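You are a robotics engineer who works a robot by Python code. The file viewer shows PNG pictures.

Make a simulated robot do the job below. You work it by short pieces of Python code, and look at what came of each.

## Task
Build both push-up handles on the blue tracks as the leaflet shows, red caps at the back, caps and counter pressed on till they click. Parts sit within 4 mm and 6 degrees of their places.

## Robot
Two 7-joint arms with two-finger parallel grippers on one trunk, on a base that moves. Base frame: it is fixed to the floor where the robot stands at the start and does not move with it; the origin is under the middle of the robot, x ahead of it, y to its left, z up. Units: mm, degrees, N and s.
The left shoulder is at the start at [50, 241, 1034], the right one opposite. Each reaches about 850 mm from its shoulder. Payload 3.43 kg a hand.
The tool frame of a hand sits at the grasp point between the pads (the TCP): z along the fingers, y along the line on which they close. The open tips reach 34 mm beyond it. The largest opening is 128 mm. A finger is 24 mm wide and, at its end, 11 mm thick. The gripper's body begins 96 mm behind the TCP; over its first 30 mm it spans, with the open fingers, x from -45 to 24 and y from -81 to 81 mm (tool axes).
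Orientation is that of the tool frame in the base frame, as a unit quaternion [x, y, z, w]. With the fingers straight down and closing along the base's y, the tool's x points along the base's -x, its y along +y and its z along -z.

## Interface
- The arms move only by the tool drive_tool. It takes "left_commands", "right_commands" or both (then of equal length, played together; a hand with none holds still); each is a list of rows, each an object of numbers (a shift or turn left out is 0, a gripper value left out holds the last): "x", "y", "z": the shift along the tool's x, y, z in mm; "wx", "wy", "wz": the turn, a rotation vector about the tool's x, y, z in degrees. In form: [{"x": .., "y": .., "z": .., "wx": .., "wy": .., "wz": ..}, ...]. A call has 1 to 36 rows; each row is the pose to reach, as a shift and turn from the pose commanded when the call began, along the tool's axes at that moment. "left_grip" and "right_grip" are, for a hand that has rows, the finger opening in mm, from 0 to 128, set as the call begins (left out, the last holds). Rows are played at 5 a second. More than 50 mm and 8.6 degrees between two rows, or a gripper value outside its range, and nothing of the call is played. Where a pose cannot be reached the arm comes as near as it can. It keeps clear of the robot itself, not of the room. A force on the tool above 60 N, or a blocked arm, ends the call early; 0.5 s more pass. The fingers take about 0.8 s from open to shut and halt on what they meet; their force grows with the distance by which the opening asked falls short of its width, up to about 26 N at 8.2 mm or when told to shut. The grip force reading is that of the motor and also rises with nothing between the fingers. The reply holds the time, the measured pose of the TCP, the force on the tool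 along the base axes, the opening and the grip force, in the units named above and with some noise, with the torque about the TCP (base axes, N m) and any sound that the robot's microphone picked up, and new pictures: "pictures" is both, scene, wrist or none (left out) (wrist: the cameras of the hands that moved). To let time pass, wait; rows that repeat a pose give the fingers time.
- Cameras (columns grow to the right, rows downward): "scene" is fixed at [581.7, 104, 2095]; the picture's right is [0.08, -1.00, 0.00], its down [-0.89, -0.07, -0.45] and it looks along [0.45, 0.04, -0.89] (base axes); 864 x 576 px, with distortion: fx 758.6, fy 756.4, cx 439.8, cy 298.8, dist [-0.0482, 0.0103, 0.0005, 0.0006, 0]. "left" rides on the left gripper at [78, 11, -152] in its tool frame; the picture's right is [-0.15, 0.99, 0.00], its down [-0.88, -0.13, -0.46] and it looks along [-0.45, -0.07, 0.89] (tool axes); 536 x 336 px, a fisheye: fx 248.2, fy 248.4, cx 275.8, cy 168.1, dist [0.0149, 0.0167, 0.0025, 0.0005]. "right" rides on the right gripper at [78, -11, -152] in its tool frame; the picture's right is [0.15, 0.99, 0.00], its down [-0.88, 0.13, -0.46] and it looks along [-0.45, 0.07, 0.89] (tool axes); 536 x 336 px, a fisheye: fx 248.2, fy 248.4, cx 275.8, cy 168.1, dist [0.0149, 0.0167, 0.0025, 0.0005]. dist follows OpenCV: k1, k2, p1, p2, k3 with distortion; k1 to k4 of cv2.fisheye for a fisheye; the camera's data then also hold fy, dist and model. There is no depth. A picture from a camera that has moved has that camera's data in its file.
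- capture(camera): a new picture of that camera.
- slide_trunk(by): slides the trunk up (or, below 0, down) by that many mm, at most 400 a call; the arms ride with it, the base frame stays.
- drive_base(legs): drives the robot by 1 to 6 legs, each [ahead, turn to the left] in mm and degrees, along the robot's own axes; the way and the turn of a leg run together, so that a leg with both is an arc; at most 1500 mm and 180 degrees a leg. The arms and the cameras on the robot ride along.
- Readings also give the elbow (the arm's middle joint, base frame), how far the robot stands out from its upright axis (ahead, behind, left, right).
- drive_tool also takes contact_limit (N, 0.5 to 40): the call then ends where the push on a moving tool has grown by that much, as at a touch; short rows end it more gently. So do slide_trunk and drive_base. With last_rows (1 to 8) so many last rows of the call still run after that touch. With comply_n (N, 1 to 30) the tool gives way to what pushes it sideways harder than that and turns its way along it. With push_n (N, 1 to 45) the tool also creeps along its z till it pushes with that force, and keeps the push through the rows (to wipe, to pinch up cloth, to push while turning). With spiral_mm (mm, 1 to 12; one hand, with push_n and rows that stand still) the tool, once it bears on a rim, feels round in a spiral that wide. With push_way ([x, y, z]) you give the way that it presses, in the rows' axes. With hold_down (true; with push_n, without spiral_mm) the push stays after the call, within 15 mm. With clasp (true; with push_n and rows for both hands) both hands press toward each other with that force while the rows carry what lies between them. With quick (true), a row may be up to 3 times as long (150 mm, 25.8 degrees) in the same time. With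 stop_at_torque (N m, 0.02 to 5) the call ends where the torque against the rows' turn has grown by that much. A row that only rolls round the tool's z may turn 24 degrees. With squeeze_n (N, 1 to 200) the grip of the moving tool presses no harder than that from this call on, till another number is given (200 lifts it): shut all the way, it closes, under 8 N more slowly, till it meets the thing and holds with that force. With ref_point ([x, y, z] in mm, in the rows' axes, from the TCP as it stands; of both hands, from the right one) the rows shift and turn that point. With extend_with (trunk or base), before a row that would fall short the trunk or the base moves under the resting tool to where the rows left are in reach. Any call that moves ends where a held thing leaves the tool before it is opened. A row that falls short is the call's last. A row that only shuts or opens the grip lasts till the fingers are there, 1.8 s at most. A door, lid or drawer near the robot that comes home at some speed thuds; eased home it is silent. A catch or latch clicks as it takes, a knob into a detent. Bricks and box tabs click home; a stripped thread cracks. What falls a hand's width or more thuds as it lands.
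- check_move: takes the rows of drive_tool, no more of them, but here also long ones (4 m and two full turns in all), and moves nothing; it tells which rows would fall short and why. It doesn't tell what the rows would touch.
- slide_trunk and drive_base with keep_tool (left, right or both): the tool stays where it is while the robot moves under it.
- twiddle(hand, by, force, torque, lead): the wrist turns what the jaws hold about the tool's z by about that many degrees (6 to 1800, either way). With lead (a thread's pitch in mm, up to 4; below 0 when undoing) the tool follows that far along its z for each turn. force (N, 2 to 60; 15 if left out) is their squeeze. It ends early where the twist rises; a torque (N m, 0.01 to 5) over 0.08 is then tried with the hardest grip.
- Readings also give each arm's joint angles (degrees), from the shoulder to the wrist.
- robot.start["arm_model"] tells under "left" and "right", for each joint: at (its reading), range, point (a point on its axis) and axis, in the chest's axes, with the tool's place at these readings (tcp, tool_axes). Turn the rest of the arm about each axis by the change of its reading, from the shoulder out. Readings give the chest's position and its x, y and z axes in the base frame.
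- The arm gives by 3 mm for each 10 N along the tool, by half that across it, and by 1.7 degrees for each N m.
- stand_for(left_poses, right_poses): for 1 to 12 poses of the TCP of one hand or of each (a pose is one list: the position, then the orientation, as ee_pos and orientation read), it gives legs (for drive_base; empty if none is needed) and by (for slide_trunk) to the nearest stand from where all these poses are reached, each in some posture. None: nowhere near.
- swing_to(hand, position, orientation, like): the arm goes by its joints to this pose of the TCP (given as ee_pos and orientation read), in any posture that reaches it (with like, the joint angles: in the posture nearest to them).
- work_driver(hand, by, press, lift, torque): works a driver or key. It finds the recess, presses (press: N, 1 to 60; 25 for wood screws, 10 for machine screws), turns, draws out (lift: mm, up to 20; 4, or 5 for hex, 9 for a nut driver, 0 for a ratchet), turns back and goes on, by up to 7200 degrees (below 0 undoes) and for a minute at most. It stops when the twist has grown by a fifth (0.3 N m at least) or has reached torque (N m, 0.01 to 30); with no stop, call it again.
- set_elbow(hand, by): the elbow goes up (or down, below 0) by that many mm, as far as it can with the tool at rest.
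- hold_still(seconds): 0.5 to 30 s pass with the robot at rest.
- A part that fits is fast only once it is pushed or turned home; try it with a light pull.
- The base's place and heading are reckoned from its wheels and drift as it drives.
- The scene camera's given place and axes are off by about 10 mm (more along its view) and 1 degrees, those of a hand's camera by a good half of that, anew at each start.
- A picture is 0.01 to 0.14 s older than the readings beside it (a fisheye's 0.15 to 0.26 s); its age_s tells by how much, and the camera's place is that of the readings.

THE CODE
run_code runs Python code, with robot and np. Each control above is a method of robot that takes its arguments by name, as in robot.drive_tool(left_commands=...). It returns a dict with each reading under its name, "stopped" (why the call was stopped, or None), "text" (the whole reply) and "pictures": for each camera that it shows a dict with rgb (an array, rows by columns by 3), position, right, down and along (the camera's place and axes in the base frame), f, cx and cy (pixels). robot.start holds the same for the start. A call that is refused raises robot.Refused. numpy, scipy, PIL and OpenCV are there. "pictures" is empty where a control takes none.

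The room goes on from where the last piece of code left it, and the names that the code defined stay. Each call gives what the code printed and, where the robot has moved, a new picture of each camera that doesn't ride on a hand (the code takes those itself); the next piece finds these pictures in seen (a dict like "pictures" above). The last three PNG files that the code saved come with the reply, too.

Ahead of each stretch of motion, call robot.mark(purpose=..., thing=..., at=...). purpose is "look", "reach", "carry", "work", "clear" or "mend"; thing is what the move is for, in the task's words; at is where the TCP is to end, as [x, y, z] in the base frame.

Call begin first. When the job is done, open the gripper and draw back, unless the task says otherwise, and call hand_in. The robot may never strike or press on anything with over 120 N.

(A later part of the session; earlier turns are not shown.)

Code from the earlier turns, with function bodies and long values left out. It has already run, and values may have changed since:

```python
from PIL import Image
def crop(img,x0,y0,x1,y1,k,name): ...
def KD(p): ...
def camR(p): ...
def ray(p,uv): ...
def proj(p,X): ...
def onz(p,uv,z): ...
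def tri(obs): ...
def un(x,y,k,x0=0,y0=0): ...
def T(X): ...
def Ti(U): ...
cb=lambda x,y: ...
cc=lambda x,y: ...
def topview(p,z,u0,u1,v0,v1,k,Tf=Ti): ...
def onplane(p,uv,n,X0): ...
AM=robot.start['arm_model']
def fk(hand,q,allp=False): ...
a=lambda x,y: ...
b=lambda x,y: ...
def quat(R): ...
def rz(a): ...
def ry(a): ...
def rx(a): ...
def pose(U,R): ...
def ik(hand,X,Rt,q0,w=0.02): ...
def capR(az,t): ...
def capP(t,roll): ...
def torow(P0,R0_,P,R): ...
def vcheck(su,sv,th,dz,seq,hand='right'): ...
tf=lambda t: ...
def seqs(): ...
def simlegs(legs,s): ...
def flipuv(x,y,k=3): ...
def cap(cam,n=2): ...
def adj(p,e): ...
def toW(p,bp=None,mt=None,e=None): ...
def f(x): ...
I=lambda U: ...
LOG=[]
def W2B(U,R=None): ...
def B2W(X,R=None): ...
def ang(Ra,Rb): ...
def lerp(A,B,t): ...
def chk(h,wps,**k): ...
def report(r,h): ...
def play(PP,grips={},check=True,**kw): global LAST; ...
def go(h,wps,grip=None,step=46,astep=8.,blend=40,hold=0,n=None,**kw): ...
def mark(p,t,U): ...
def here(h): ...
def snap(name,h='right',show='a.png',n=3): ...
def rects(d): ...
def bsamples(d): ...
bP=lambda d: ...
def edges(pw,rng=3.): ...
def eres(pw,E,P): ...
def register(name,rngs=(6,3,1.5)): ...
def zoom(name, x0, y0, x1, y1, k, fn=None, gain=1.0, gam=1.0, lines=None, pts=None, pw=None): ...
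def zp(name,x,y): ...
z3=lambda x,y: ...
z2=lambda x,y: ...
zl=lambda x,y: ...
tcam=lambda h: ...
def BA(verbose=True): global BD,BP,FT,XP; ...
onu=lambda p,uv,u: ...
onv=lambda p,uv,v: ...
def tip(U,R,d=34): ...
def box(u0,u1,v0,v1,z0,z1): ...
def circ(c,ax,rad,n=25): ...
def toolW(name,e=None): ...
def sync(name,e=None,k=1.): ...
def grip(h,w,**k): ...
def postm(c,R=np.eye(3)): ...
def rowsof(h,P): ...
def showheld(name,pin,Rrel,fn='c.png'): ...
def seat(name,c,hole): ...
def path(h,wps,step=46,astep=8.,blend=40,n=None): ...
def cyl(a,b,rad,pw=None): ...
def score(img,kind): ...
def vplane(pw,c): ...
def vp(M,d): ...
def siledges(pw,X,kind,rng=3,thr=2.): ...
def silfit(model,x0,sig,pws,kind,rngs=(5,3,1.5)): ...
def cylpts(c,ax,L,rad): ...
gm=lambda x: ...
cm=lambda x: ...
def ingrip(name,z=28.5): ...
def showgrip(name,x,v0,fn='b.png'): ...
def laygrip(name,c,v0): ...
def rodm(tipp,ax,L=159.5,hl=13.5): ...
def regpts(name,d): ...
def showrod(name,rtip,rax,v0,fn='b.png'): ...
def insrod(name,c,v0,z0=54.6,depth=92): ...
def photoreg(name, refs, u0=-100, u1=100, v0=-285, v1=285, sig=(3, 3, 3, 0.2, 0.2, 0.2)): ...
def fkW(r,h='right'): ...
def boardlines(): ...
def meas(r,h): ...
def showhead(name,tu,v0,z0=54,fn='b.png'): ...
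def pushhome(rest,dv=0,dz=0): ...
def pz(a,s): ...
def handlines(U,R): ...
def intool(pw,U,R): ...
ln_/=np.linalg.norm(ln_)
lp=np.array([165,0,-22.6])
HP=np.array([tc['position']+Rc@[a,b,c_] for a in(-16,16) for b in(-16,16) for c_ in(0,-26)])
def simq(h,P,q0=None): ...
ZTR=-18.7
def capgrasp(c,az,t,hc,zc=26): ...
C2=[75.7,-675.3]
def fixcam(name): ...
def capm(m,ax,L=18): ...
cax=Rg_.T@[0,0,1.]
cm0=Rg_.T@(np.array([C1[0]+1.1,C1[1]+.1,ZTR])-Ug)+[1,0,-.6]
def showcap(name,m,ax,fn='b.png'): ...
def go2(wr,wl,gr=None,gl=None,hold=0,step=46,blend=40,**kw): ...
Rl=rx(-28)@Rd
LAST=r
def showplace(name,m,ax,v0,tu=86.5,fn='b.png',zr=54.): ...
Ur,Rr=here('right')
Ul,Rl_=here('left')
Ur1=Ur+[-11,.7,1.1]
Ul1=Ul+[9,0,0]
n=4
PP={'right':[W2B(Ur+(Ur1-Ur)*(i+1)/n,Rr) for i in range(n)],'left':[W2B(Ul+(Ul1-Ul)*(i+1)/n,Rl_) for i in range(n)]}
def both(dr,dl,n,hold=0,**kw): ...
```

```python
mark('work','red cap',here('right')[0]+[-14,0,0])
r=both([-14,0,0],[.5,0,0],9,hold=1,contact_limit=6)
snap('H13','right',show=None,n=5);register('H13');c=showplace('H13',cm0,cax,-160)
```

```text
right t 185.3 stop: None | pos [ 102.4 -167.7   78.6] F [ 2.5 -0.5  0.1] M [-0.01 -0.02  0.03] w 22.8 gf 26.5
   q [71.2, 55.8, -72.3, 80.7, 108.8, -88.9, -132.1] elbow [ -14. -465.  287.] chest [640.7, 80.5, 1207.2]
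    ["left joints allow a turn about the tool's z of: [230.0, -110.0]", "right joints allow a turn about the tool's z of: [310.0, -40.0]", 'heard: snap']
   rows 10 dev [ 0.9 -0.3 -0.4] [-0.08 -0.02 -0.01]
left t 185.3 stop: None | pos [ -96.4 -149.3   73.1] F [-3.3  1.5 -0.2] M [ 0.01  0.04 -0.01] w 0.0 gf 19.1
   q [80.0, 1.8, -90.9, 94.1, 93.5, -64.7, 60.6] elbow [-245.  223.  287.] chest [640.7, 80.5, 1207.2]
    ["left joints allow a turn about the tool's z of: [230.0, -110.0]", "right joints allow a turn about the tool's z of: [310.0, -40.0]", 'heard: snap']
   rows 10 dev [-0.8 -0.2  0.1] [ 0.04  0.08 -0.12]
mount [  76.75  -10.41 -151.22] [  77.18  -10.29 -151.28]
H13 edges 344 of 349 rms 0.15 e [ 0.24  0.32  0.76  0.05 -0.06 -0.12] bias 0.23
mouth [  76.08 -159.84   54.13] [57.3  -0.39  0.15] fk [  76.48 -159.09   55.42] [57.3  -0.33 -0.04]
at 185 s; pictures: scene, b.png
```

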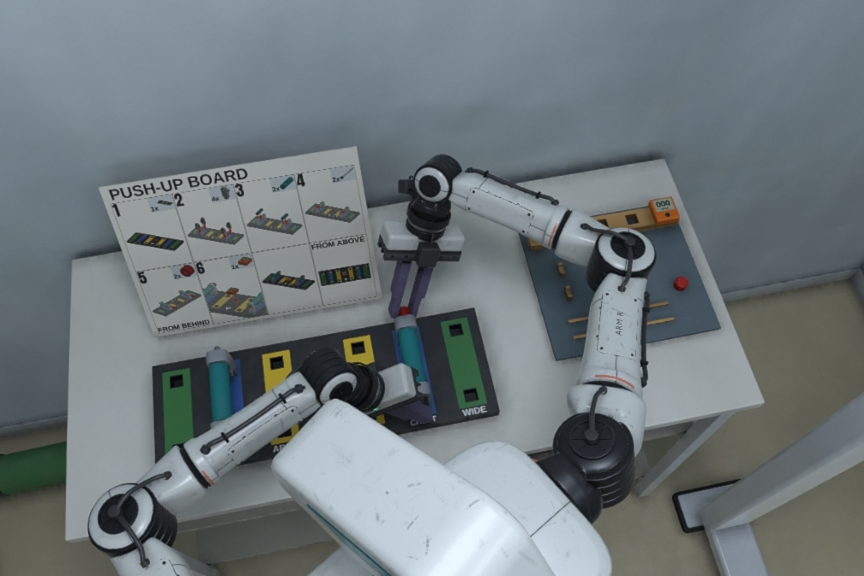

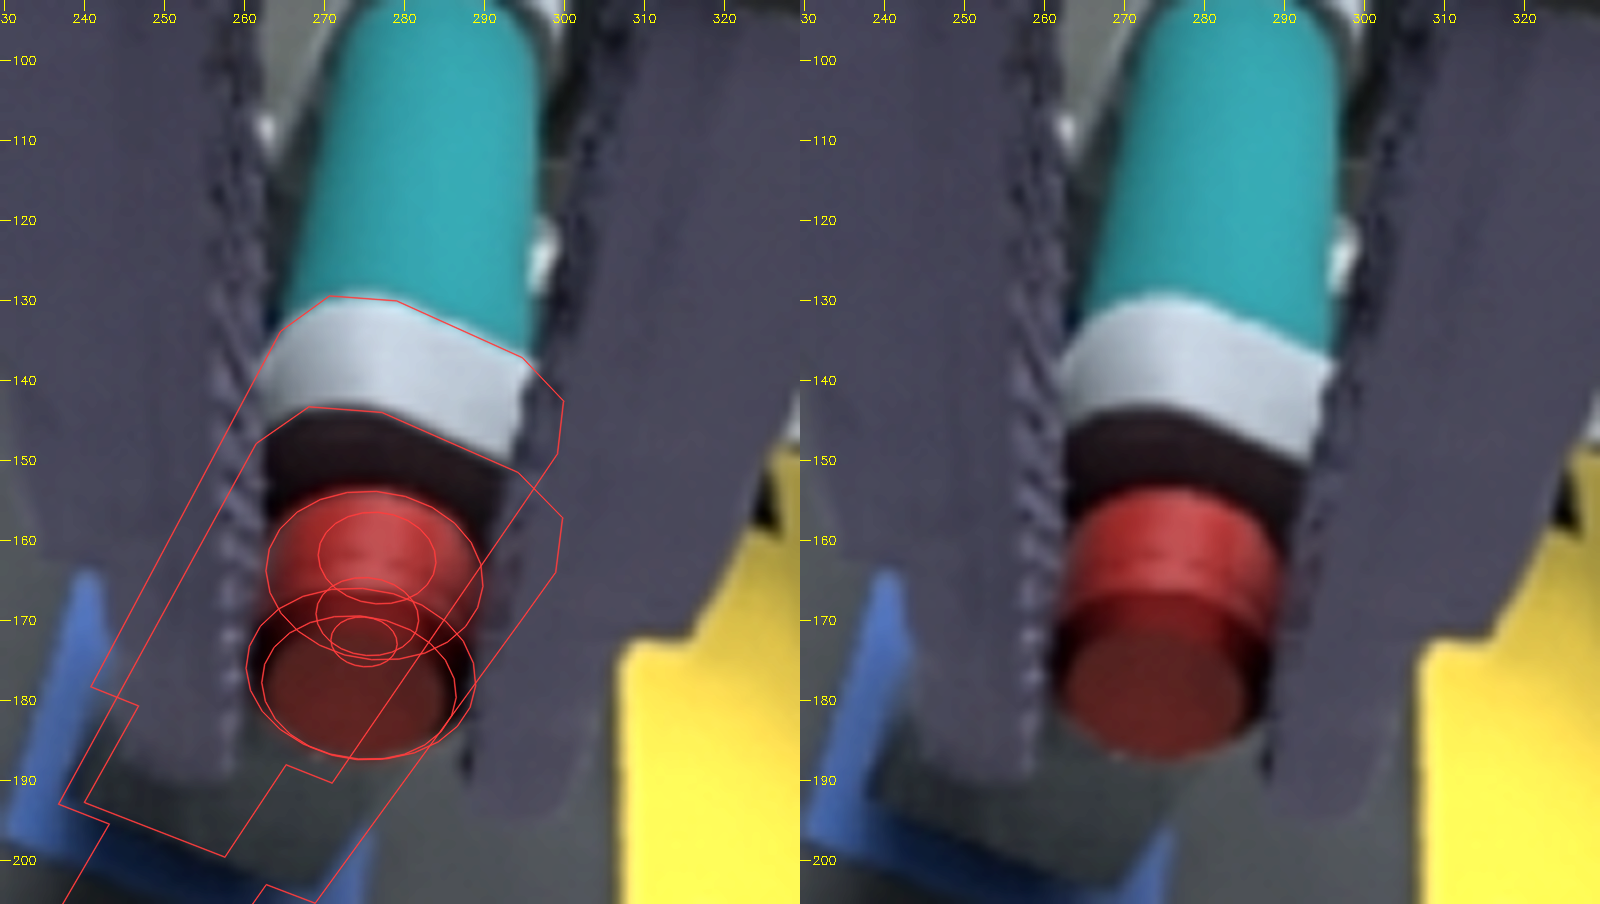

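```python
r=both([-2,0,0],[.8,0,0],3,hold=1,contact_limit=8)
snap('H14','right',show=None,n=5);register('H14');c=showplace('H14',cm0,cax,-160)
```

```text
right t 186.3 stop: None | pos [ 102.  -167.9   78.7] F [ 5.  -0.4  0.1] M [-0.01 -0.02  0.05] w 22.8 gf 26.0
   q [71.2, 55.9, -72.3, 81.0, 108.7, -88.8, -132.0] elbow [ -13. -468.  287.] chest [640.7, 80.4, 1207.2]
    ["left joints allow a turn about the tool's z of: [230.0, -110.0]", "right joints allow a turn about the tool's z of: [310.0, -40.0]"]
   rows 4 dev [ 2.  -0.4 -0.1] [-0.05 -0.13  0.05]
left t 186.3 stop: None | pos [ -96.5 -149.4   72.7] F [-4.2  0.1  0.3] M [0.03 0.02 0.01] w 0.0 gf 19.0
   q [79.9, 1.8, -90.9, 94.0, 93.6, -64.7, 60.5] elbow [-245.  223.  287.] chest [640.7, 80.4, 1207.2]
    ["left joints allow a turn about the tool's z of: [230.0, -110.0]", "right joints allow a turn about the tool's z of: [310.0, -40.0]"]
   rows 4 dev [-1.8 -0.3 -0.3] [-0.01  0.21 -0.14]
mount [  75.64  -10.74 -151.62] [  77.23  -10.66 -152.53]
H14 edges 353 of 356 rms 0.16 e [-0.18 -0.13  1.23 -0.03  0.03 -0.08] bias 0.23
mouth [  74.54 -159.53   54.73] [57.3  -0.31  0.2 ] fk [  76.12 -159.34   55.44] [57.3  -0.28  0.08]
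at 186 s; pictures: scene, b.png
```

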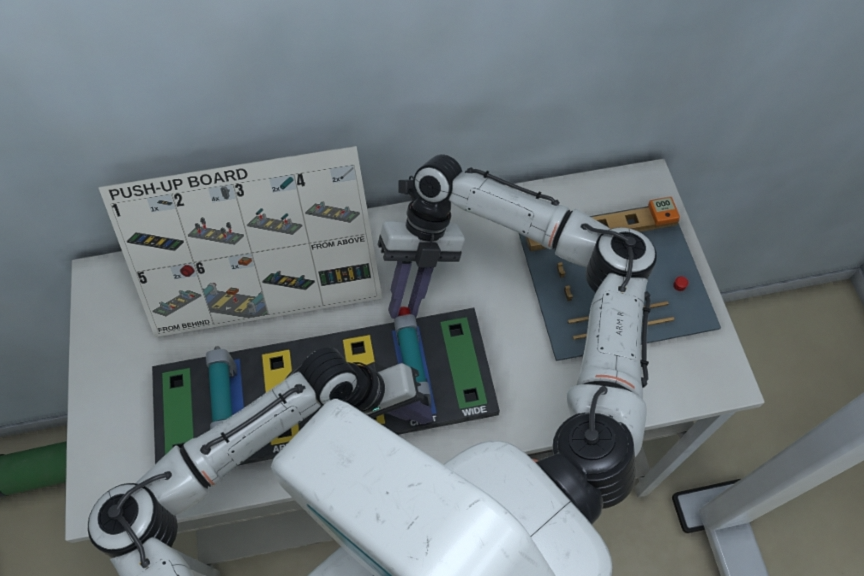

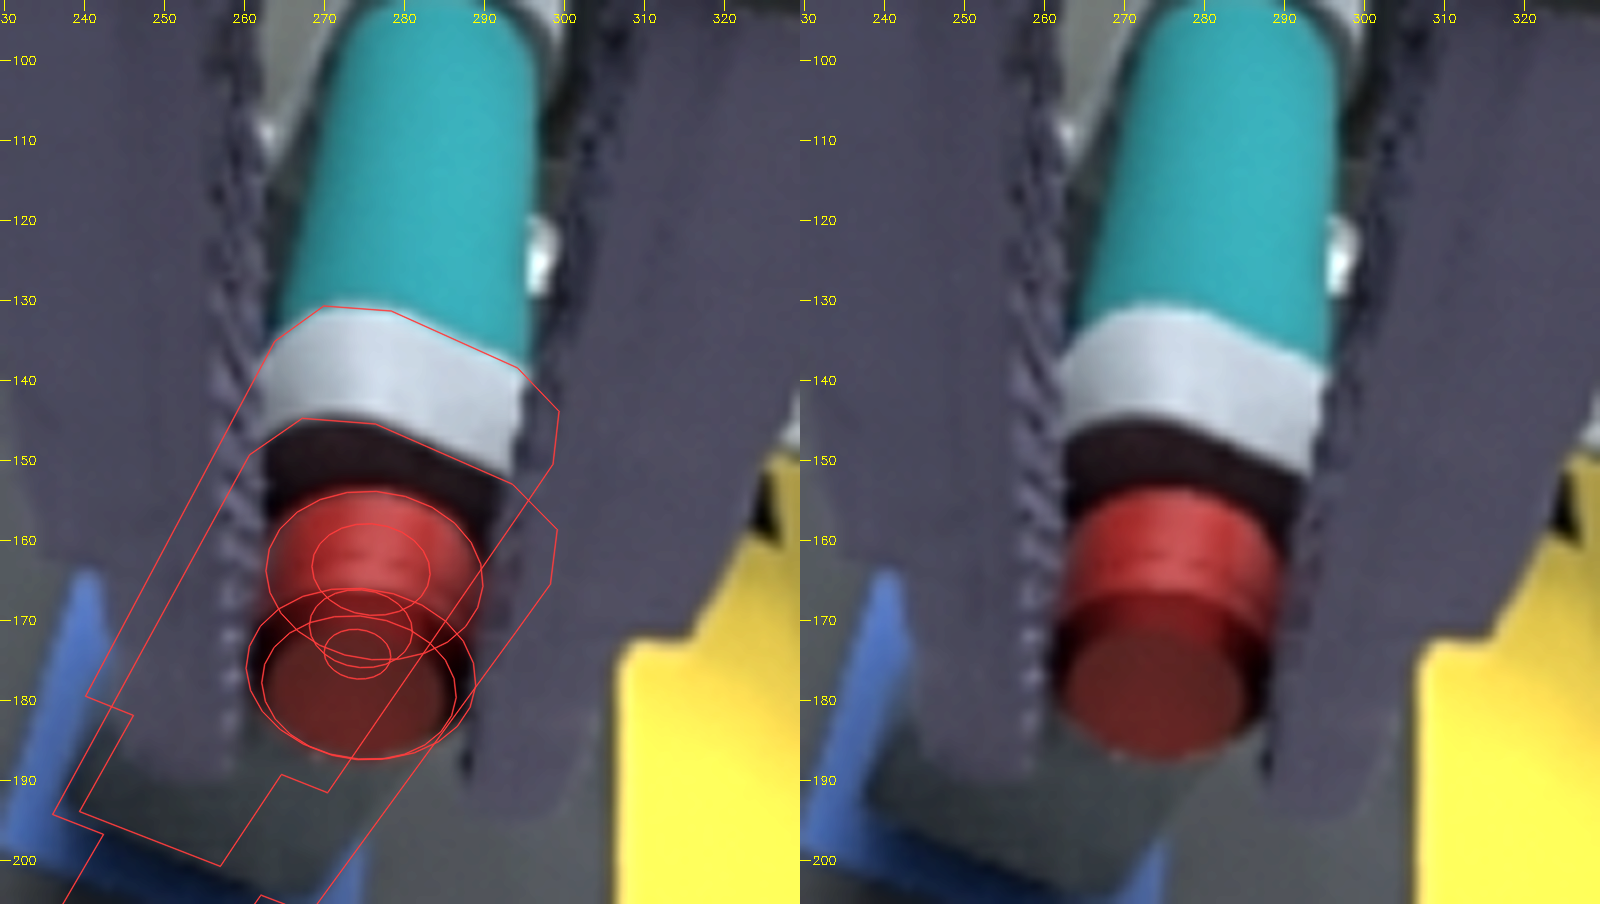

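```python
r=both([5,0,0],[-3,0,0],4,hold=2,contact_limit=10)
snap('H15','right',show=None,n=5);register('H15');c=showplace('H15',cm0,cax,-160)
```

```text
right t 187.7 stop: None | pos [ 103.3 -167.9   77.7] F [-3.1 -0.4  0.5] M [-0.03  0.08  0.04] w 22.8 gf 26.0
   q [71.2, 55.5, -72.3, 80.0, 108.9, -89.2, -132.5] elbow [ -12. -467.  287.] chest [640.5, 80.4, 1207.2]
    ["left joints allow a turn about the tool's z of: [230.0, -110.0]", "right joints allow a turn about the tool's z of: [310.0, -40.0]"]
   rows 6 dev [-1.7 -0.3 -1.1] [-0.05  0.26  0.11]
left t 187.7 stop: None | pos [ -96.5 -149.5   73. ] F [-0.2 -0.4 -0.4] M [-0.01 -0.03 -0.04] w 0.0 gf 19.7
   q [79.9, 1.9, -90.9, 94.3, 93.2, -64.5, 60.8] elbow [-249.  223.  288.] chest [640.5, 80.4, 1207.2]
    ["left joints allow a turn about the tool's z of: [230.0, -110.0]", "right joints allow a turn about the tool's z of: [310.0, -40.0]"]
   rows 6 dev [ 1.3 -0.4 -0. ] [-0.05 -0.09  0.01]
mount [  75.57  -12.45 -150.15] [  75.26  -12.09 -148.92]
H15 edges 346 of 349 rms 0.16 e [ 1.4   0.91  0.11 -0.03 -0.06 -0.01] bias 0.23
mouth [  75.33 -159.5    54.19] [57.3  -0.23 -0.23] fk [  77.23 -159.32   54.64] [57.3  -0.22 -0.31]
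at 188 s; pictures: scene, b.png
```

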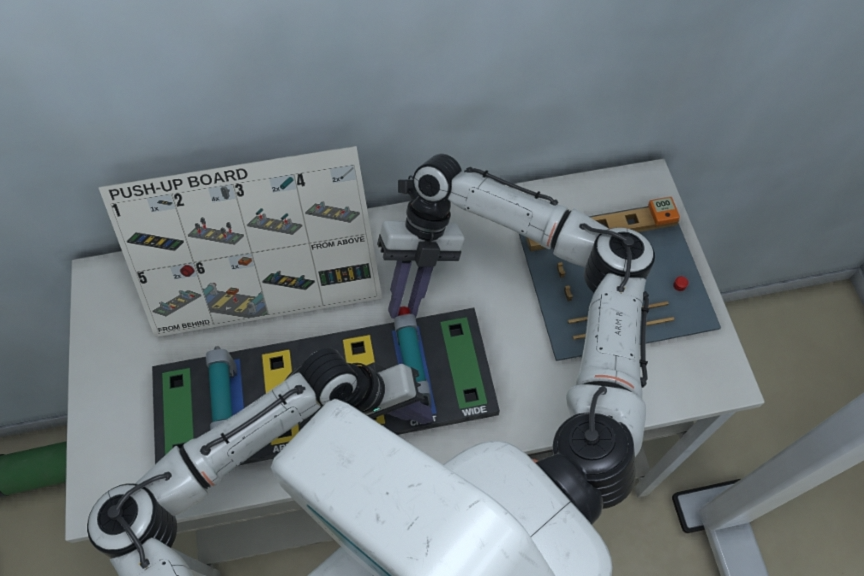

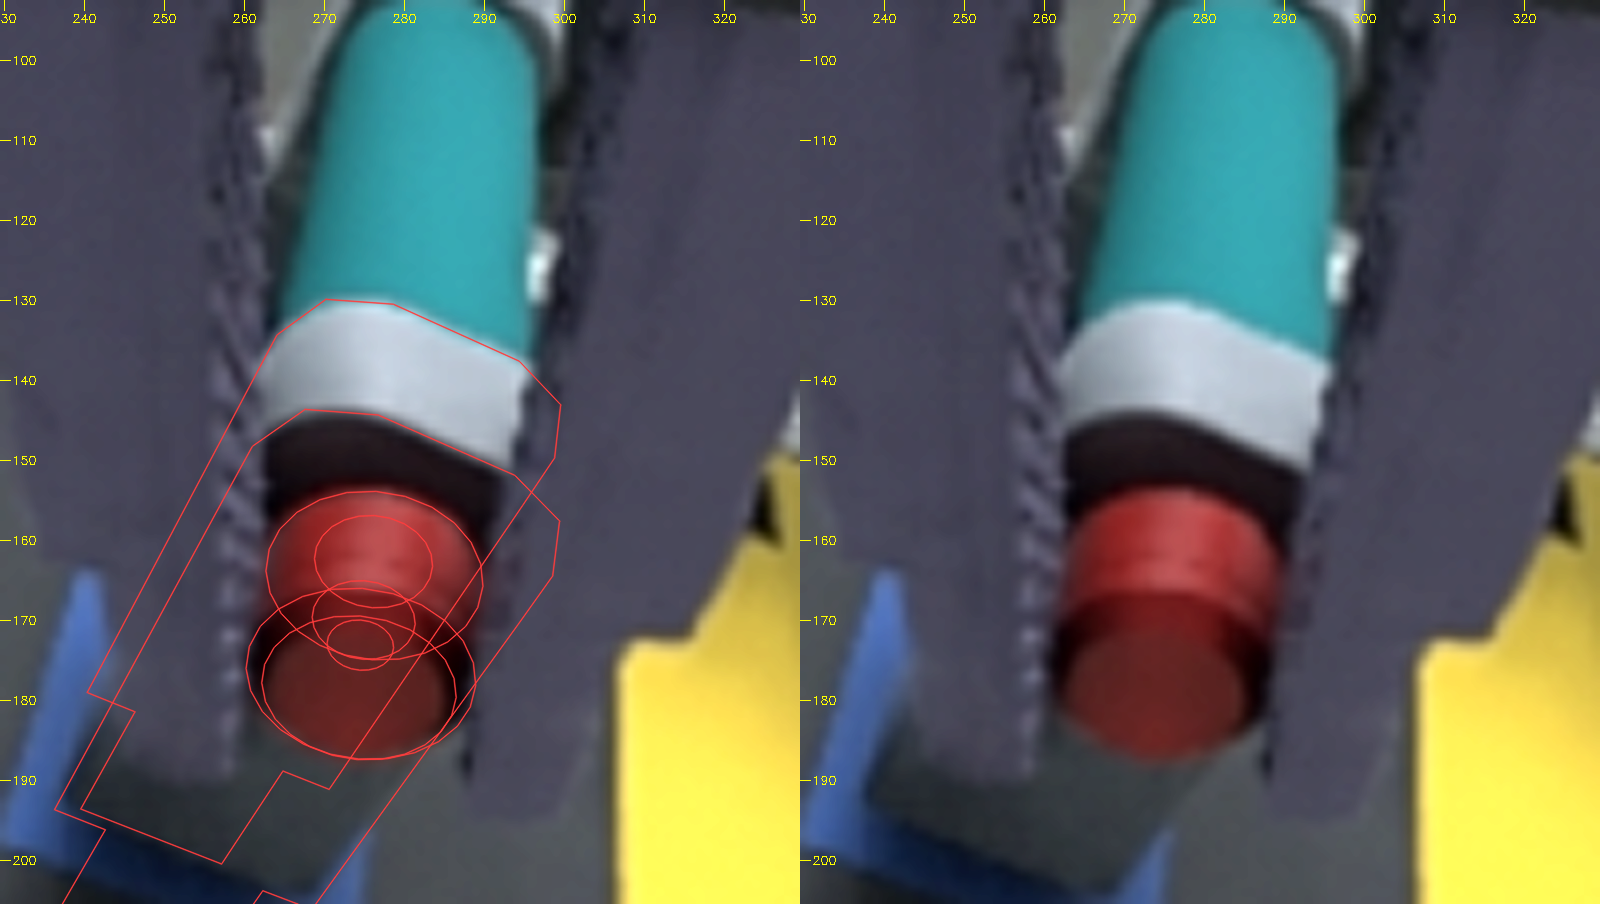

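```python
print(HP,lp,ln_)
Ur,Rr=here('right')
G2=capgrasp(C2,-24,13,17.5);PG2=(G2[0]-30*G2[1][:,2]+[0,0,8],G2[1])
wr=[(Ur-50*Rr[:,2],Rr),([90,-400,150],capR(-15,78)),(PG2[0]+[0,10,45],capR(-24,22)),PG2]
print(chk('right',wr))
wl=[tip([-118,-160,56],Rl,22),tip([-118,160,56],Rl,22),tip([-104,160,54],Rl,22)]
print(chk('left',wl))
```

```text
[[ 100.7   -19.41 -151.24]
 [ 112.62  -21.34 -174.26]
 [  72.64  -15.39 -166.1 ]
 [  84.57  -17.33 -189.13]
 [ 105.36   12.25 -151.48]
 [ 117.28   10.32 -174.51]
 [  77.3    16.26 -166.34]
 [  89.22   14.33 -189.37]] [165.    0.  -22.6] [-0.87  0.    0.5 ]
every row is in reach
every row is in reach
at 188 s; pictures: scene
```

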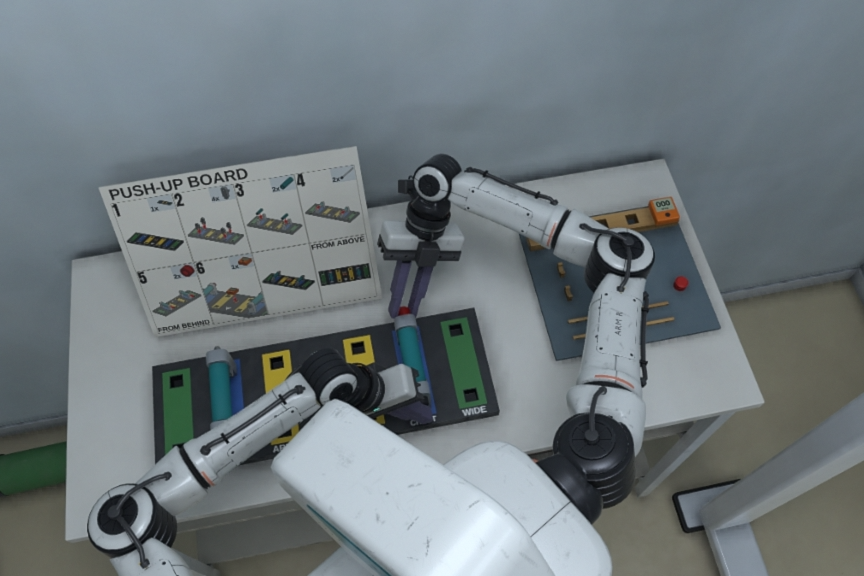

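```python
np.set_printoptions(linewidth=200)
BOX=np.array([[x,y,z] for x in(-45,24) for y in(-17,17) for z in(-97,-140)]+[[x,y,z] for x in(-24,24) for y in(-81,81) for z in(-96,-126)]+[[x,y,34] for x in(-12,12) for y in(-31,31)],float)
def clr(h,wps):
    P=path(h,wps);Q=simq(h,P)
    for p,q in zip(P,Q):
        U,R=B2W(*p);H=HP@R.T+U;B=BOX@R.T+U
        print(U.round(),q.round(),'leaf',((H-lp)@ln_).min().round(),'Hv',H[:,1].max().round(),'zmin',B[:,2].min().round(1))
clr('right',wr);print();clr('left',wl)
print(AM['left']['range'],AM['right']['range'])
for r in LOG[-22:]:
    U,R=B2W(*meas(r,'right'));print(r['clock'],U.round(),R[:,2].round(2),r['right_joint angles'],B2W(r['right_elbow']).round(),r['right_width'])
```

```text
[ 111. -174.   94.] [  73.   56.  -72.   79.  109.  -92. -133.   -9. -466.  292.] leaf 7.0 Hv -191.0 zmin 49.8
[ 120. -195.  120.] [  76.   59.  -71.   80.  109.  -95. -132.  -13. -479.  304.] leaf 20.0 Hv -214.0 zmin 76.2
[ 115. -235.  129.] [  77.   66.  -71.   90.  105.  -93. -126.  -33. -515.  316.] leaf 51.0 Hv -254.0 zmin 86.0
[ 109. -274.  134.] [  78.   74.  -71.   99.  100.  -93. -122.  -57. -545.  325.] leaf 82.0 Hv -291.0 zmin 93.2
[ 103. -313.  139.] [  78.   81.  -71.  107.   95.  -92. -118.  -83. -572.  334.] leaf 114.0 Hv -326.0 zmin 100.8
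[  97. -352.  144.] [  78.   88.  -71.  113.   90.  -92. -115. -112. -594.  342.] leaf 142.0 Hv -359.0 zmin 107.1
[  91. -391.  147.] [  78.   95.  -71.  120.   85.  -90. -112. -144. -614.  349.] leaf 168.0 Hv -388.0 zmin 110.6
[  83. -427.  140.] [  77.  103.  -74.  127.   77.  -84. -111. -186. -631.  359.] leaf 194.0 Hv -415.0 zmin 104.1
[  74. -461.  128.] [  75.  113.  -79.  133.   67.  -75. -109. -232. -642.  372.] leaf 218.0 Hv -440.0 zmin 92.2
[  65. -495.  116.] [  74.  121.  -87.  138.   53.  -66. -104. -276. -646.  383.] leaf 240.0 Hv -464.0 zmin 81.0
[  56. -529.  104.] [  74.  128.  -97.  140.   36.  -57.  -98. -313. -645.  387.] leaf 261.0 Hv -488.0 zmin 70.5
[  47. -563.   93.] [  78.  134. -110.  139.   16.  -51.  -91. -349. -641.  376.] leaf 280.0 Hv -512.0 zmin 60.8
[  38. -597.   81.] [  86.  140. -123.  136.   -4.  -45.  -85. -387. -633.  346.] leaf 296.0 Hv -536.0 zmin 51.8
[  29. -630.   67.] [  96.  148. -132.  130.  -22.  -38.  -81. -427. -613.  300.] leaf 308.0 Hv -559.0 zmin 41.7
[  26. -646.   48.] [ 107.  156. -137.  123.  -36.  -32.  -78. -450. -587.  249.] leaf 308.0 Hv -569.0 zmin 26.1
[  26. -651.   31.] [ 114.  161. -139.  118.  -47.  -27.  -76. -460. -560.  208.] leaf 303.0 Hv -570.0 zmin 10.5
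[  26. -652.   22.] [ 119.  164. -139.  115.  -54.  -23.  -74. -463. -543.  187.] leaf 300.0 Hv -570.0 zmin 1.1
[  26. -653.   19.] [ 120.  166. -139.  115.  -56.  -22.  -73. -464. -537.  180.] leaf 299.0 Hv -570.0 zmin -2.6

[-113. -146.   75.] [  80.    4.  -91.   99.   92.  -64.   64. -250.  233.  289.] leaf 426.0 Hv -44.0 zmin 30.3
[-118. -110.   75.] [  80.   10.  -91.  102.   93.  -65.   61. -268.  261.  289.] leaf 431.0 Hv -9.0 zmin 30.8
[-118.  -66.   75.] [  80.   17.  -90.  104.   96.  -66.   55. -292.  291.  290.] leaf 431.0 Hv 36.0 zmin 30.9
[-118.  -21.   75.] [  80.   24.  -89.  105.   98.  -68.   49. -317.  316.  291.] leaf 431.0 Hv 81.0 zmin 30.9
[-118.   24.   75.] [  80.   29.  -88.  104.  101.  -70.   42. -342.  336.  292.] leaf 431.0 Hv 126.0 zmin 30.9
[-118.   69.   75.] [  79.   35.  -87.  102.  104.  -72.   35. -365.  351.  294.] leaf 431.0 Hv 170.0 zmin 30.9
[-118.  113.   75.] [  79.   39.  -86.   99.  106.  -75.   27. -385.  362.  295.] leaf 431.0 Hv 215.0 zmin 30.9
[-118.  146.   75.] [  79.   41.  -86.   95.  108.  -77.   22. -397.  367.  297.] leaf 430.0 Hv 248.0 zmin 30.8
[-115.  166.   75.] [  79.   42.  -85.   93.  108.  -78.   18. -401.  369.  297.] leaf 428.0 Hv 268.0 zmin 30.4
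[-107.  170.   74.] [  79.   41.  -85.   90.  109.  -79.   17. -395.  367.  297.] leaf 420.0 Hv 272.0 zmin 29.3
[-104.  170.   73.] [  79.   40.  -85.   89.  109.  -79.   17. -392.  365.  297.] leaf 417.0 Hv 272.0 zmin 28.9
[[-66.0, 170.0], [-23.0, 147.0], [-147.0, 147.0], [2.0, 144.0], [-164.0, 164.0], [-115.0, 115.0], [-172.0, 172.0]] [[-66.0, 170.0], [-23.0, 147.0], [-147.0, 147.0], [2.0, 144.0], [-164.0, 164.0], [-115.0, 115.0], [-172.0, 172.0]]
139.9 [ 151. -507.   56.] [ 0.    0.34 -0.94] [79.0, 94.0, -92.8, 74.8, 114.7, -74.5, -86.8] [-142. -612.  344.] 40.1
141.4 [ 147. -497.   24.] [-0.    0.34 -0.94] [75.7, 92.5, -95.6, 75.4, 116.8, -68.7, -86.8] [-134. -606.  342.] 29.8
142.4 [ 147. -497.   24.] [-0.    0.34 -0.94] [75.7, 92.5, -95.6, 75.4, 116.8, -68.7, -86.9] [-134. -606.  342.] 11.0
146.5 [-181. -158.   81.] [-0.34  0.   -0.94] [79.8, 51.4, -89.1, 136.5, 98.9, -81.6, -67.5] [   3. -443.  308.] 11.0
151.7 [ -87. -159.   79.] [-0.34  0.   -0.94] [81.9, 55.1, -88.6, 120.7, 103.4, -86.4, -86.6] [  -6. -458.  316.] 11.0
152.4 [ -87. -159.   79.] [-0.34  0.   -0.94] [81.9, 55.1, -88.6, 120.7, 103.4, -86.4, -86.6] [  -6. -458.  316.] 35.8
154.1 [-156. -158.   79.] [-0.16  0.   -0.99] [83.0, 49.7, -90.3, 139.5, 90.9, -85.2, -62.0] [   6. -429.  314.] 35.8
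155.5 [-157. -159.   79.] [-0.15  0.   -0.99] [83.1, 49.5, -90.4, 139.9, 90.5, -85.5, -61.4] [   7. -432.  317.] 23.1
158.7 [-111. -159.   80.] [-0.16  0.   -0.99] [83.3, 53.3, -89.2, 133.0, 92.5, -86.5, -72.1] [   0. -451.  317.] 23.1
162.2 [ -83. -160.   81.] [-0.18 -0.   -0.98] [83.0, 54.8, -88.2, 127.1, 94.9, -87.4, -79.6] [  -2. -459.  319.] 23.1
163.1 [ -82. -160.   80.] [-0.18 -0.   -0.98] [83.0, 54.7, -88.3, 127.3, 94.3, -87.4, -79.2] [  -0. -457.  321.] 39.9
167.3 [  93. -611.   27.] [ 0.82 -0.43 -0.38] [91.9, 117.6, -141.9, 120.1, -25.9, -62.2, -53.7] [-271. -650.  323.] 39.9
168.9 [ 119. -625.    7.] [ 0.82 -0.44 -0.37] [82.8, 106.3, -139.4, 112.1, -24.3, -63.6, -42.1] [-213. -639.  338.] 39.9
169.6 [ 119. -624.    7.] [ 0.82 -0.44 -0.37] [82.8, 106.4, -139.4, 112.2, -24.4, -63.6, -42.1] [-213. -639.  338.] 22.8
173.6 [ 130. -168.   77.] [-0.37  0.32 -0.87] [71.6, 51.8, -70.7, 71.6, 107.4, -92.1, -136.6] [  -3. -447.  284.] 22.8
178.4 [ 131. -169.   77.] [-0.37  0.32 -0.87] [73.0, 52.2, -73.1, 71.6, 108.6, -91.2, -137.0] [  -4. -449.  289.] 22.8
180.3 [ 131. -169.   77.] [-0.37  0.32 -0.87] [73.0, 52.2, -73.1, 71.6, 108.6, -91.2, -136.9] [  -4. -449.  289.] 22.8
181.6 [ 119. -168.   78.] [-0.37  0.32 -0.87] [72.3, 53.6, -72.8, 75.4, 108.7, -90.3, -134.8] [  -6. -456.  288.] 22.8
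183.2 [ 116. -167.   79.] [-0.37  0.32 -0.87] [72.1, 54.1, -72.6, 76.6, 108.8, -90.0, -134.2] [  -6. -457.  288.] 22.8
185.3 [ 102. -168.   79.] [-0.37  0.32 -0.87] [71.2, 55.8, -72.3, 80.7, 108.8, -88.9, -132.1] [ -14. -465.  287.] 22.8
186.3 [ 102. -168.   79.] [-0.37  0.32 -0.87] [71.2, 55.9, -72.3, 81.0, 108.7, -88.8, -132.0] [ -13. -468.  287.] 22.8
187.7 [ 103. -168.   78.] [-0.38  0.32 -0.87] [71.2, 55.5, -72.3, 80.0, 108.9, -89.2, -132.5] [ -12. -467.  287.] 22.8
at 188 s; pictures: none, as the robot has not moved
```

```python
print('upright',B2W(np.array([1060,-630,0.])))
C_=np.array(LAST['chest axes']).T;cp_=np.array(LAST['chest position'])
def ikW(h,U,R,q0):
    X,Rt=W2B(U,R);q,e=ik(h,C_.T@(X-cp_),C_.T@Rt,np.array(q0,float));Pj=fk(h,q,True)[2]
    return q.round(),round(e,1),B2W(C_@Pj[3]+cp_).round(),B2W(C_@Pj[5]+cp_).round()
for az in(-20,-24,-28,-31):
    G=capgrasp(C2,az,13,17.5);B=BOX[:4]@G[1].T+G[0]
    print(az,B.round(1).tolist())
    for P in (G,(G[0]-30*G[1][:,2]+[0,0,8],G[1])): print('  ',ikW('right',*P,[91.9,117.6,-141.9,120.1,-25.9,-62.2,-53.7]))
p=snap('S20','scene',show=None,n=3)
Image.fromarray(p['rgb']).resize((1728,1152),Image.BICUBIC).save('a.png')
```

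```text
upright [-263.65 -954.94 -865.68]
-20 [[-40.6, -614.9, -17.4], [-80.0, -600.5, -7.7], [-52.2, -646.8, -17.4], [-91.6, -632.5, -7.7]]
   (array([  18.,   97., -109.,  106.,  -42.,  -84.,   -7.]), np.float64(0.0), array([-150., -616.,  357.]), array([-164., -588.,   58.]))
   (array([  17.,   99., -111.,  112.,  -44.,  -89.,   -7.]), np.float64(0.0), array([-154., -617.,  368.]), array([-192., -578.,   72.]))
-24 [[-36.1, -606.9, -17.4], [-74.4, -589.9, -7.7], [-49.9, -638.0, -17.4], [-88.2, -620.9, -7.7]]
   (array([  21.,   97., -108.,  108.,  -38.,  -85.,  -10.]), np.float64(0.0), array([-150., -616.,  355.]), array([-158., -571.,   58.]))
   (array([  20.,   99., -110.,  115.,  -39.,  -90.,  -10.]), np.float64(0.0), array([-154., -618.,  366.]), array([-184., -560.,   72.]))
-28 [[-31.1, -599.3, -17.4], [-68.1, -579.6, -7.7], [-47.0, -629.3, -17.4], [-84.0, -609.6, -7.7]]
   (array([  23.,   96., -108.,  110.,  -33.,  -86.,  -12.]), np.float64(0.0), array([-149., -616.,  352.]), array([-150., -555.,   58.]))
   (array([  22.,   98., -110.,  116.,  -34.,  -91.,  -13.]), np.float64(0.0), array([-154., -618.,  362.]), array([-176., -542.,   72.]))
-31 [[-27.0, -593.8, -17.4], [-62.9, -572.2, -7.7], [-44.5, -622.9, -17.4], [-80.4, -601.4, -7.7]]
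   (array([  25.,   96., -107.,  111.,  -29.,  -87.,  -14.]), np.float64(0.0), array([-148., -616.,  350.]), array([-143., -544.,   58.]))
   (array([  24.,   98., -109.,  117.,  -31.,  -92.,  -15.]), np.float64(0.0), array([-153., -618.,  359.]), array([-168., -529.,   72.]))
at 188 s; pictures: a.png
```

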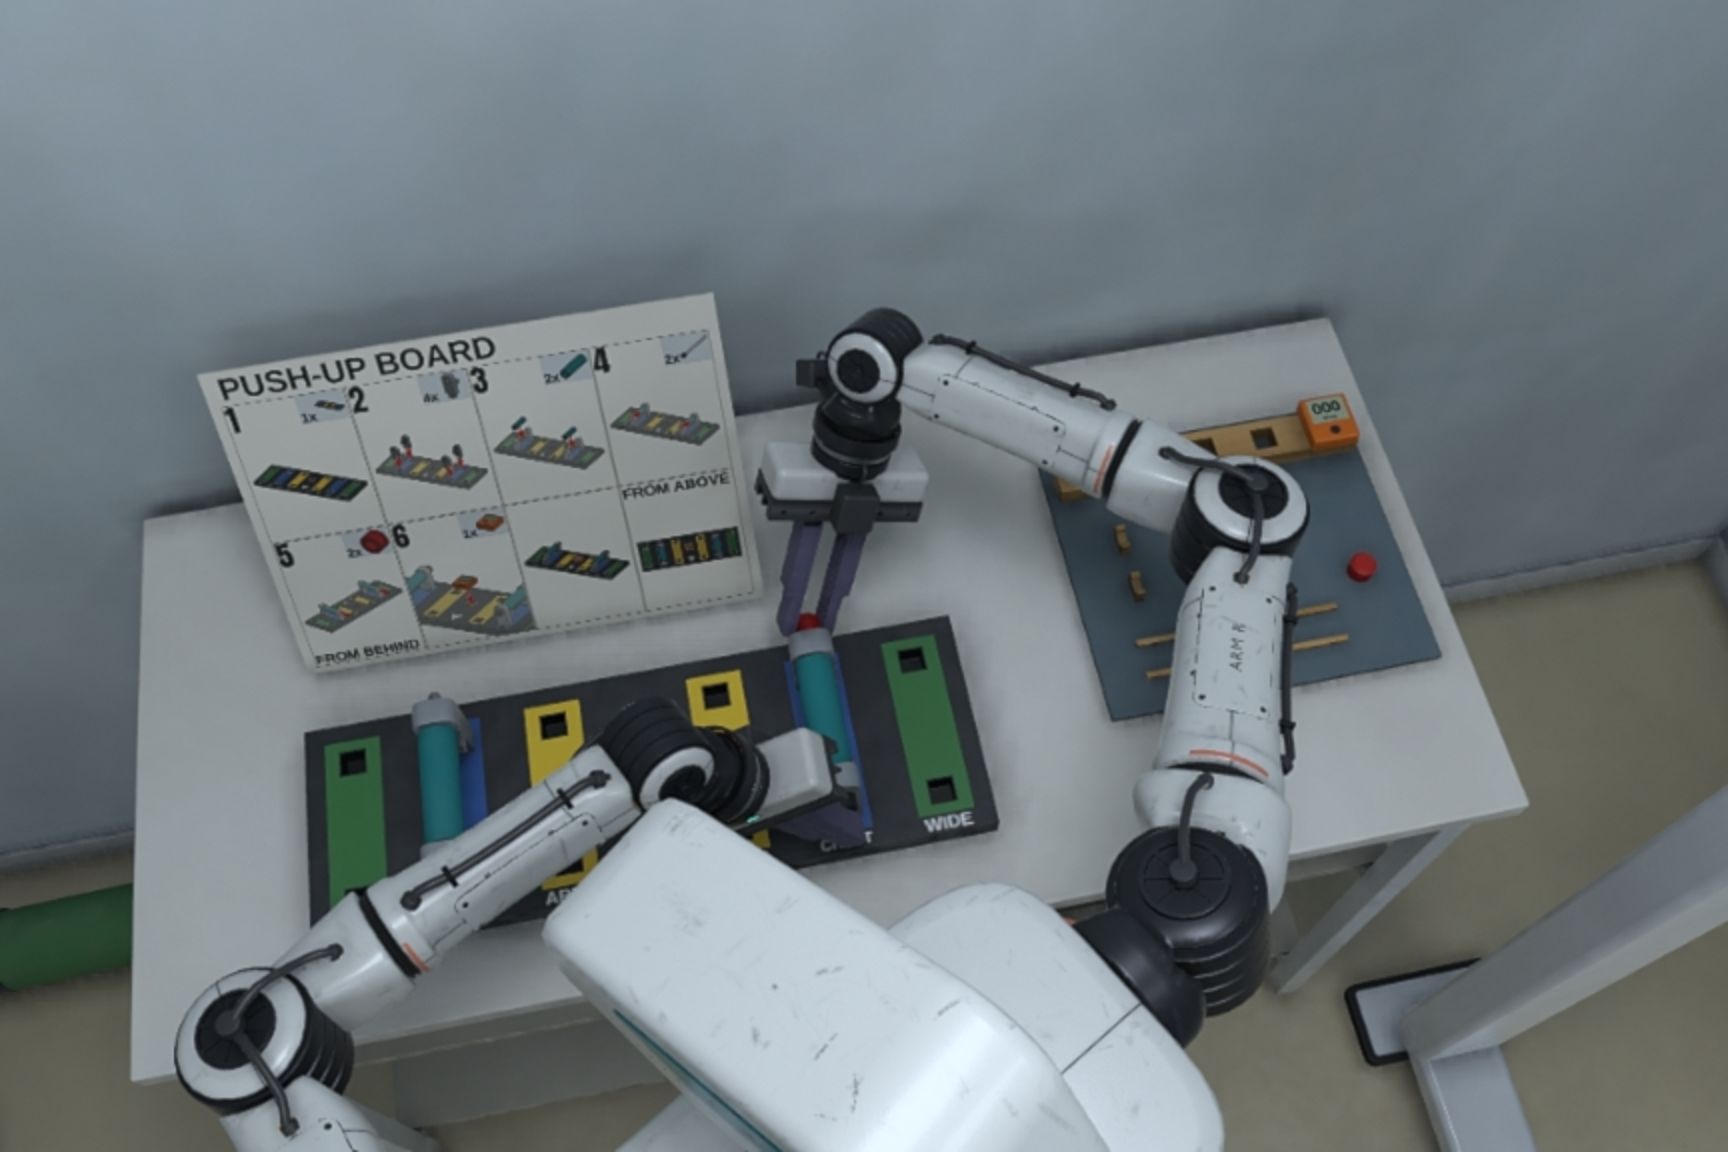

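```python
AZ2=-27
G2=capgrasp(C2,AZ2,13,17.5);PG2=(G2[0]-32*G2[1][:,2]+[0,0,9],G2[1])
Ur,Rr=here('right')
wr=[(Ur-50*Rr[:,2],Rr),([95,-400,150],capR(-15,78)),(PG2[0]+[12,10,48],capR(AZ2,24)),PG2]
wl=[tip([-118,-160,56],Rl,22),tip([-118,160,56],Rl,22),tip([-104,160,54],Rl,22)]
print(chk('right',wr),chk('right',wr+[G2]))
mark('clear','red cap',wr[0][0])
grip('right',40)
mark('reach','red cap',G2[0])
r=go2(wr,wl,hold=1)
snap('J1','right',show='a.png',n=5)
```

```text
every row is in reach every row is in reach
right t 188.5 stop: None | pos [ 104.9 -167.6   77.6] F [-0.3  0.2 -0.6] M [ 0.01 -0.01 -0.01] w 39.8 gf 0.0
   q [71.3, 55.3, -72.3, 79.8, 108.6, -89.3, -132.6] elbow [ -12. -466.  287.] chest [640.7, 80.5, 1207.2]
    ["right joints allow a turn about the tool's z of: [310.0, -40.0]"]
   rows 1 dev [ 0.4  0.1 -0.8] [-0.17 -0.06  0.2 ]
right t 193.2 stop: None | pos [  27.3 -649.5   22.3] F [-0.3 -1.   0.3] M [ 0.01 -0.03 -0.01] w 39.8 gf 0.1
   q [62.7, 105.6, -143.1, 116.6, -41.8, -83.8, -21.3] elbow [-208. -638.  362.] chest [640.9, 80.6, 1206.7]
    ["left joints allow a turn about the tool's z of: [190.0, -160.0]", "right joints allow a turn about the tool's z of: [190.0, -160.0]"]
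   rows 19 dev [2.  0.2 1.5] [-0.15 -0.03  0.09]
left t 193.2 stop: None | pos [-103.2  171.    74.5] F [ 0.4 -0.5 -0.6] M [0.02 0.04 0.  ] w 0.0 gf 19.2
   q [78.6, 40.4, -83.9, 89.4, 107.7, -79.3, 17.3] elbow [-394.  366.  292.] chest [640.9, 80.6, 1206.7]
    ["left joints allow a turn about the tool's z of: [190.0, -160.0]", "right joints allow a turn about the tool's z of: [190.0, -160.0]"]
   rows 19 dev [0.8 0.7 1. ] [ 0.23 -0.2   0.1 ]
mount [  76.22   -9.9  -152.88] [  77.44  -10.76 -151.92]
at 193 s; pictures: scene, a.png
```

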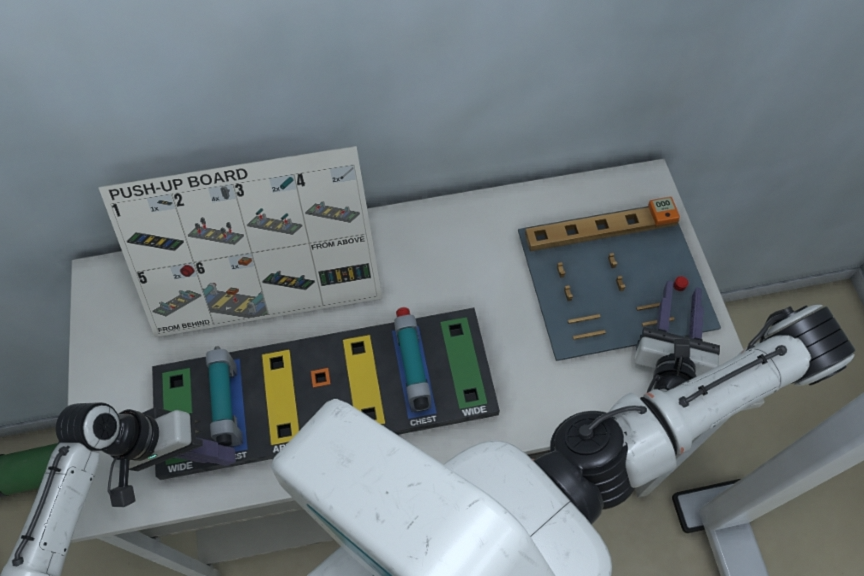

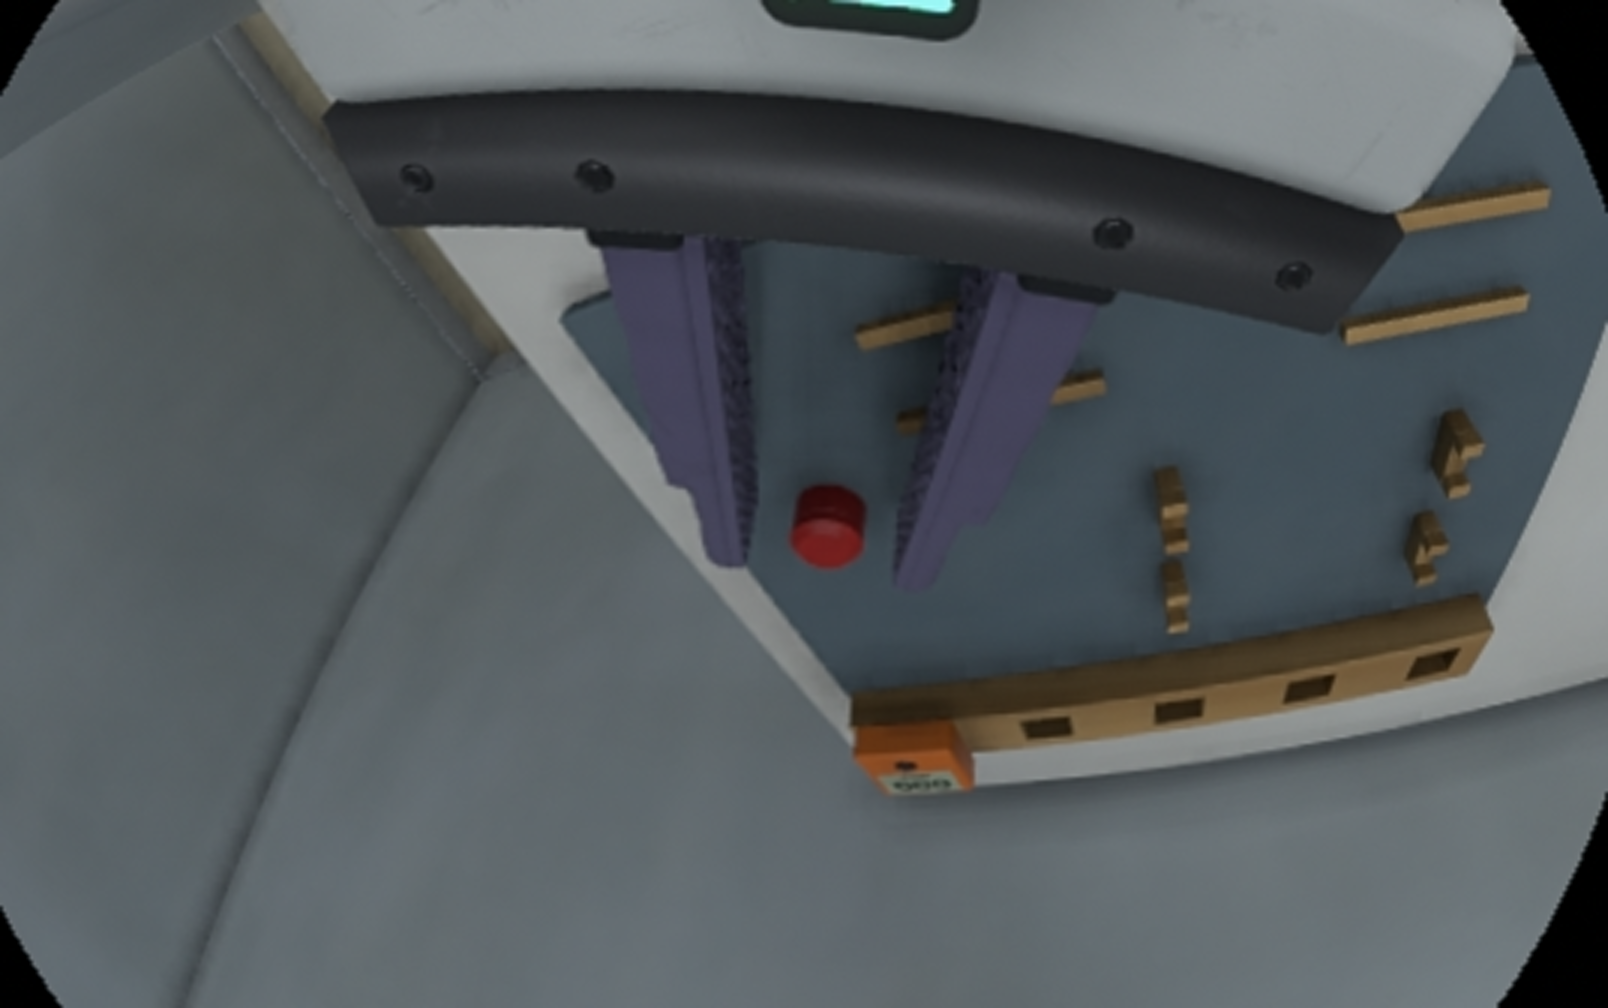

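```python
A=zoom('J1',700,420,960,640,9,gain=1.6,lines=capm(np.array([C2[0],C2[1],ZTR]),np.array([0,0,1.])));B=zoom('J1',700,420,960,640,9,gain=1.6)
Image.fromarray(np.hstack([A,B])).save('b.png')
print(toolW('J1'),B2W(*meas(LAST,'right')))
```

```text
(array([  25.62, -650.57,   21.19]), array([[ 0.2 , -0.45,  0.87],
       [-0.1 , -0.89, -0.44],
       [ 0.98,  0.  , -0.22]])) (array([  27.34, -649.49,   22.3 ]), array([[ 0.2 , -0.45,  0.87],
       [-0.1 , -0.89, -0.44],
       [ 0.97,  0.  , -0.22]]))
at 193 s; pictures: b.png
```

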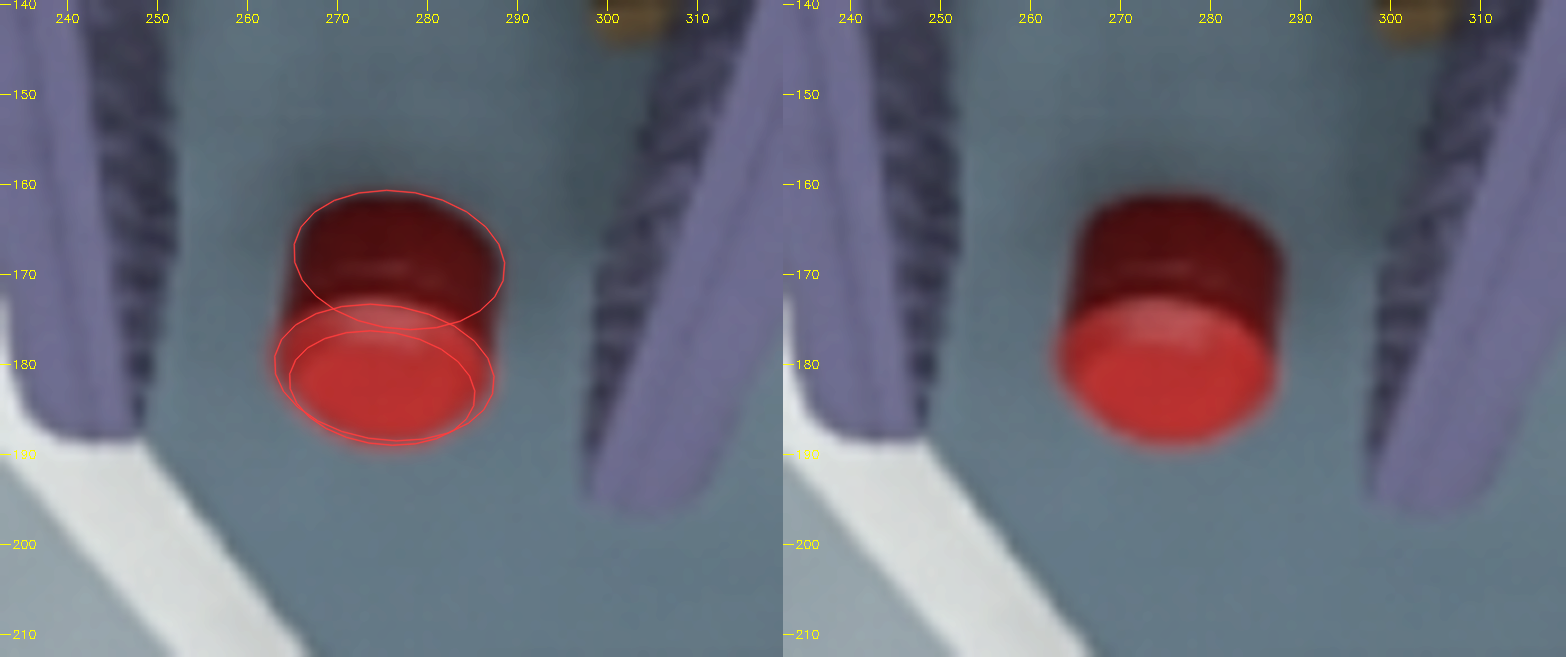

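```python
G2=capgrasp(np.array(C2)+[.8,-.2],AZ2,13,17.8)
r=go('right',[G2],hold=1,contact_limit=4)
snap('J2','right',show='a.png',n=5)
A=zoom('J2',700,420,960,640,9,gain=1.6,lines=capm(np.array([C2[0],C2[1],ZTR]),np.array([0,0,1.])));B=zoom('J2',700,420,960,640,9,gain=1.6)
Image.fromarray(np.hstack([A,B])).save('b.png')
print(toolW('J2')[0],fkW(LAST)[0],G2[0])
```

```text
right t 195.1 stop: None | pos [  53.4 -664.6    6.7] F [-0.2 -0.3  0.8] M [ 0.01  0.02 -0.03] w 39.8 gf 0.1
   q [56.5, 99.5, -137.4, 109.5, -37.3, -82.0, -16.7] elbow [-176. -629.  352.] chest [639.8, 79.2, 1208.8]
    ["right joints allow a turn about the tool's z of: [190.0, -160.0]"]
   rows 5 dev [-0.5 -0.6  1.8] [-0.15  0.09  0.06]
mount [  76.87  -11.07 -152.4 ] [  78.24  -10.6  -152.82]
[  53.24 -664.55    6.34] [  53.51 -664.83    6.76] [  53.93 -664.      4.95]
at 195 s; pictures: scene, a.png, b.png
```

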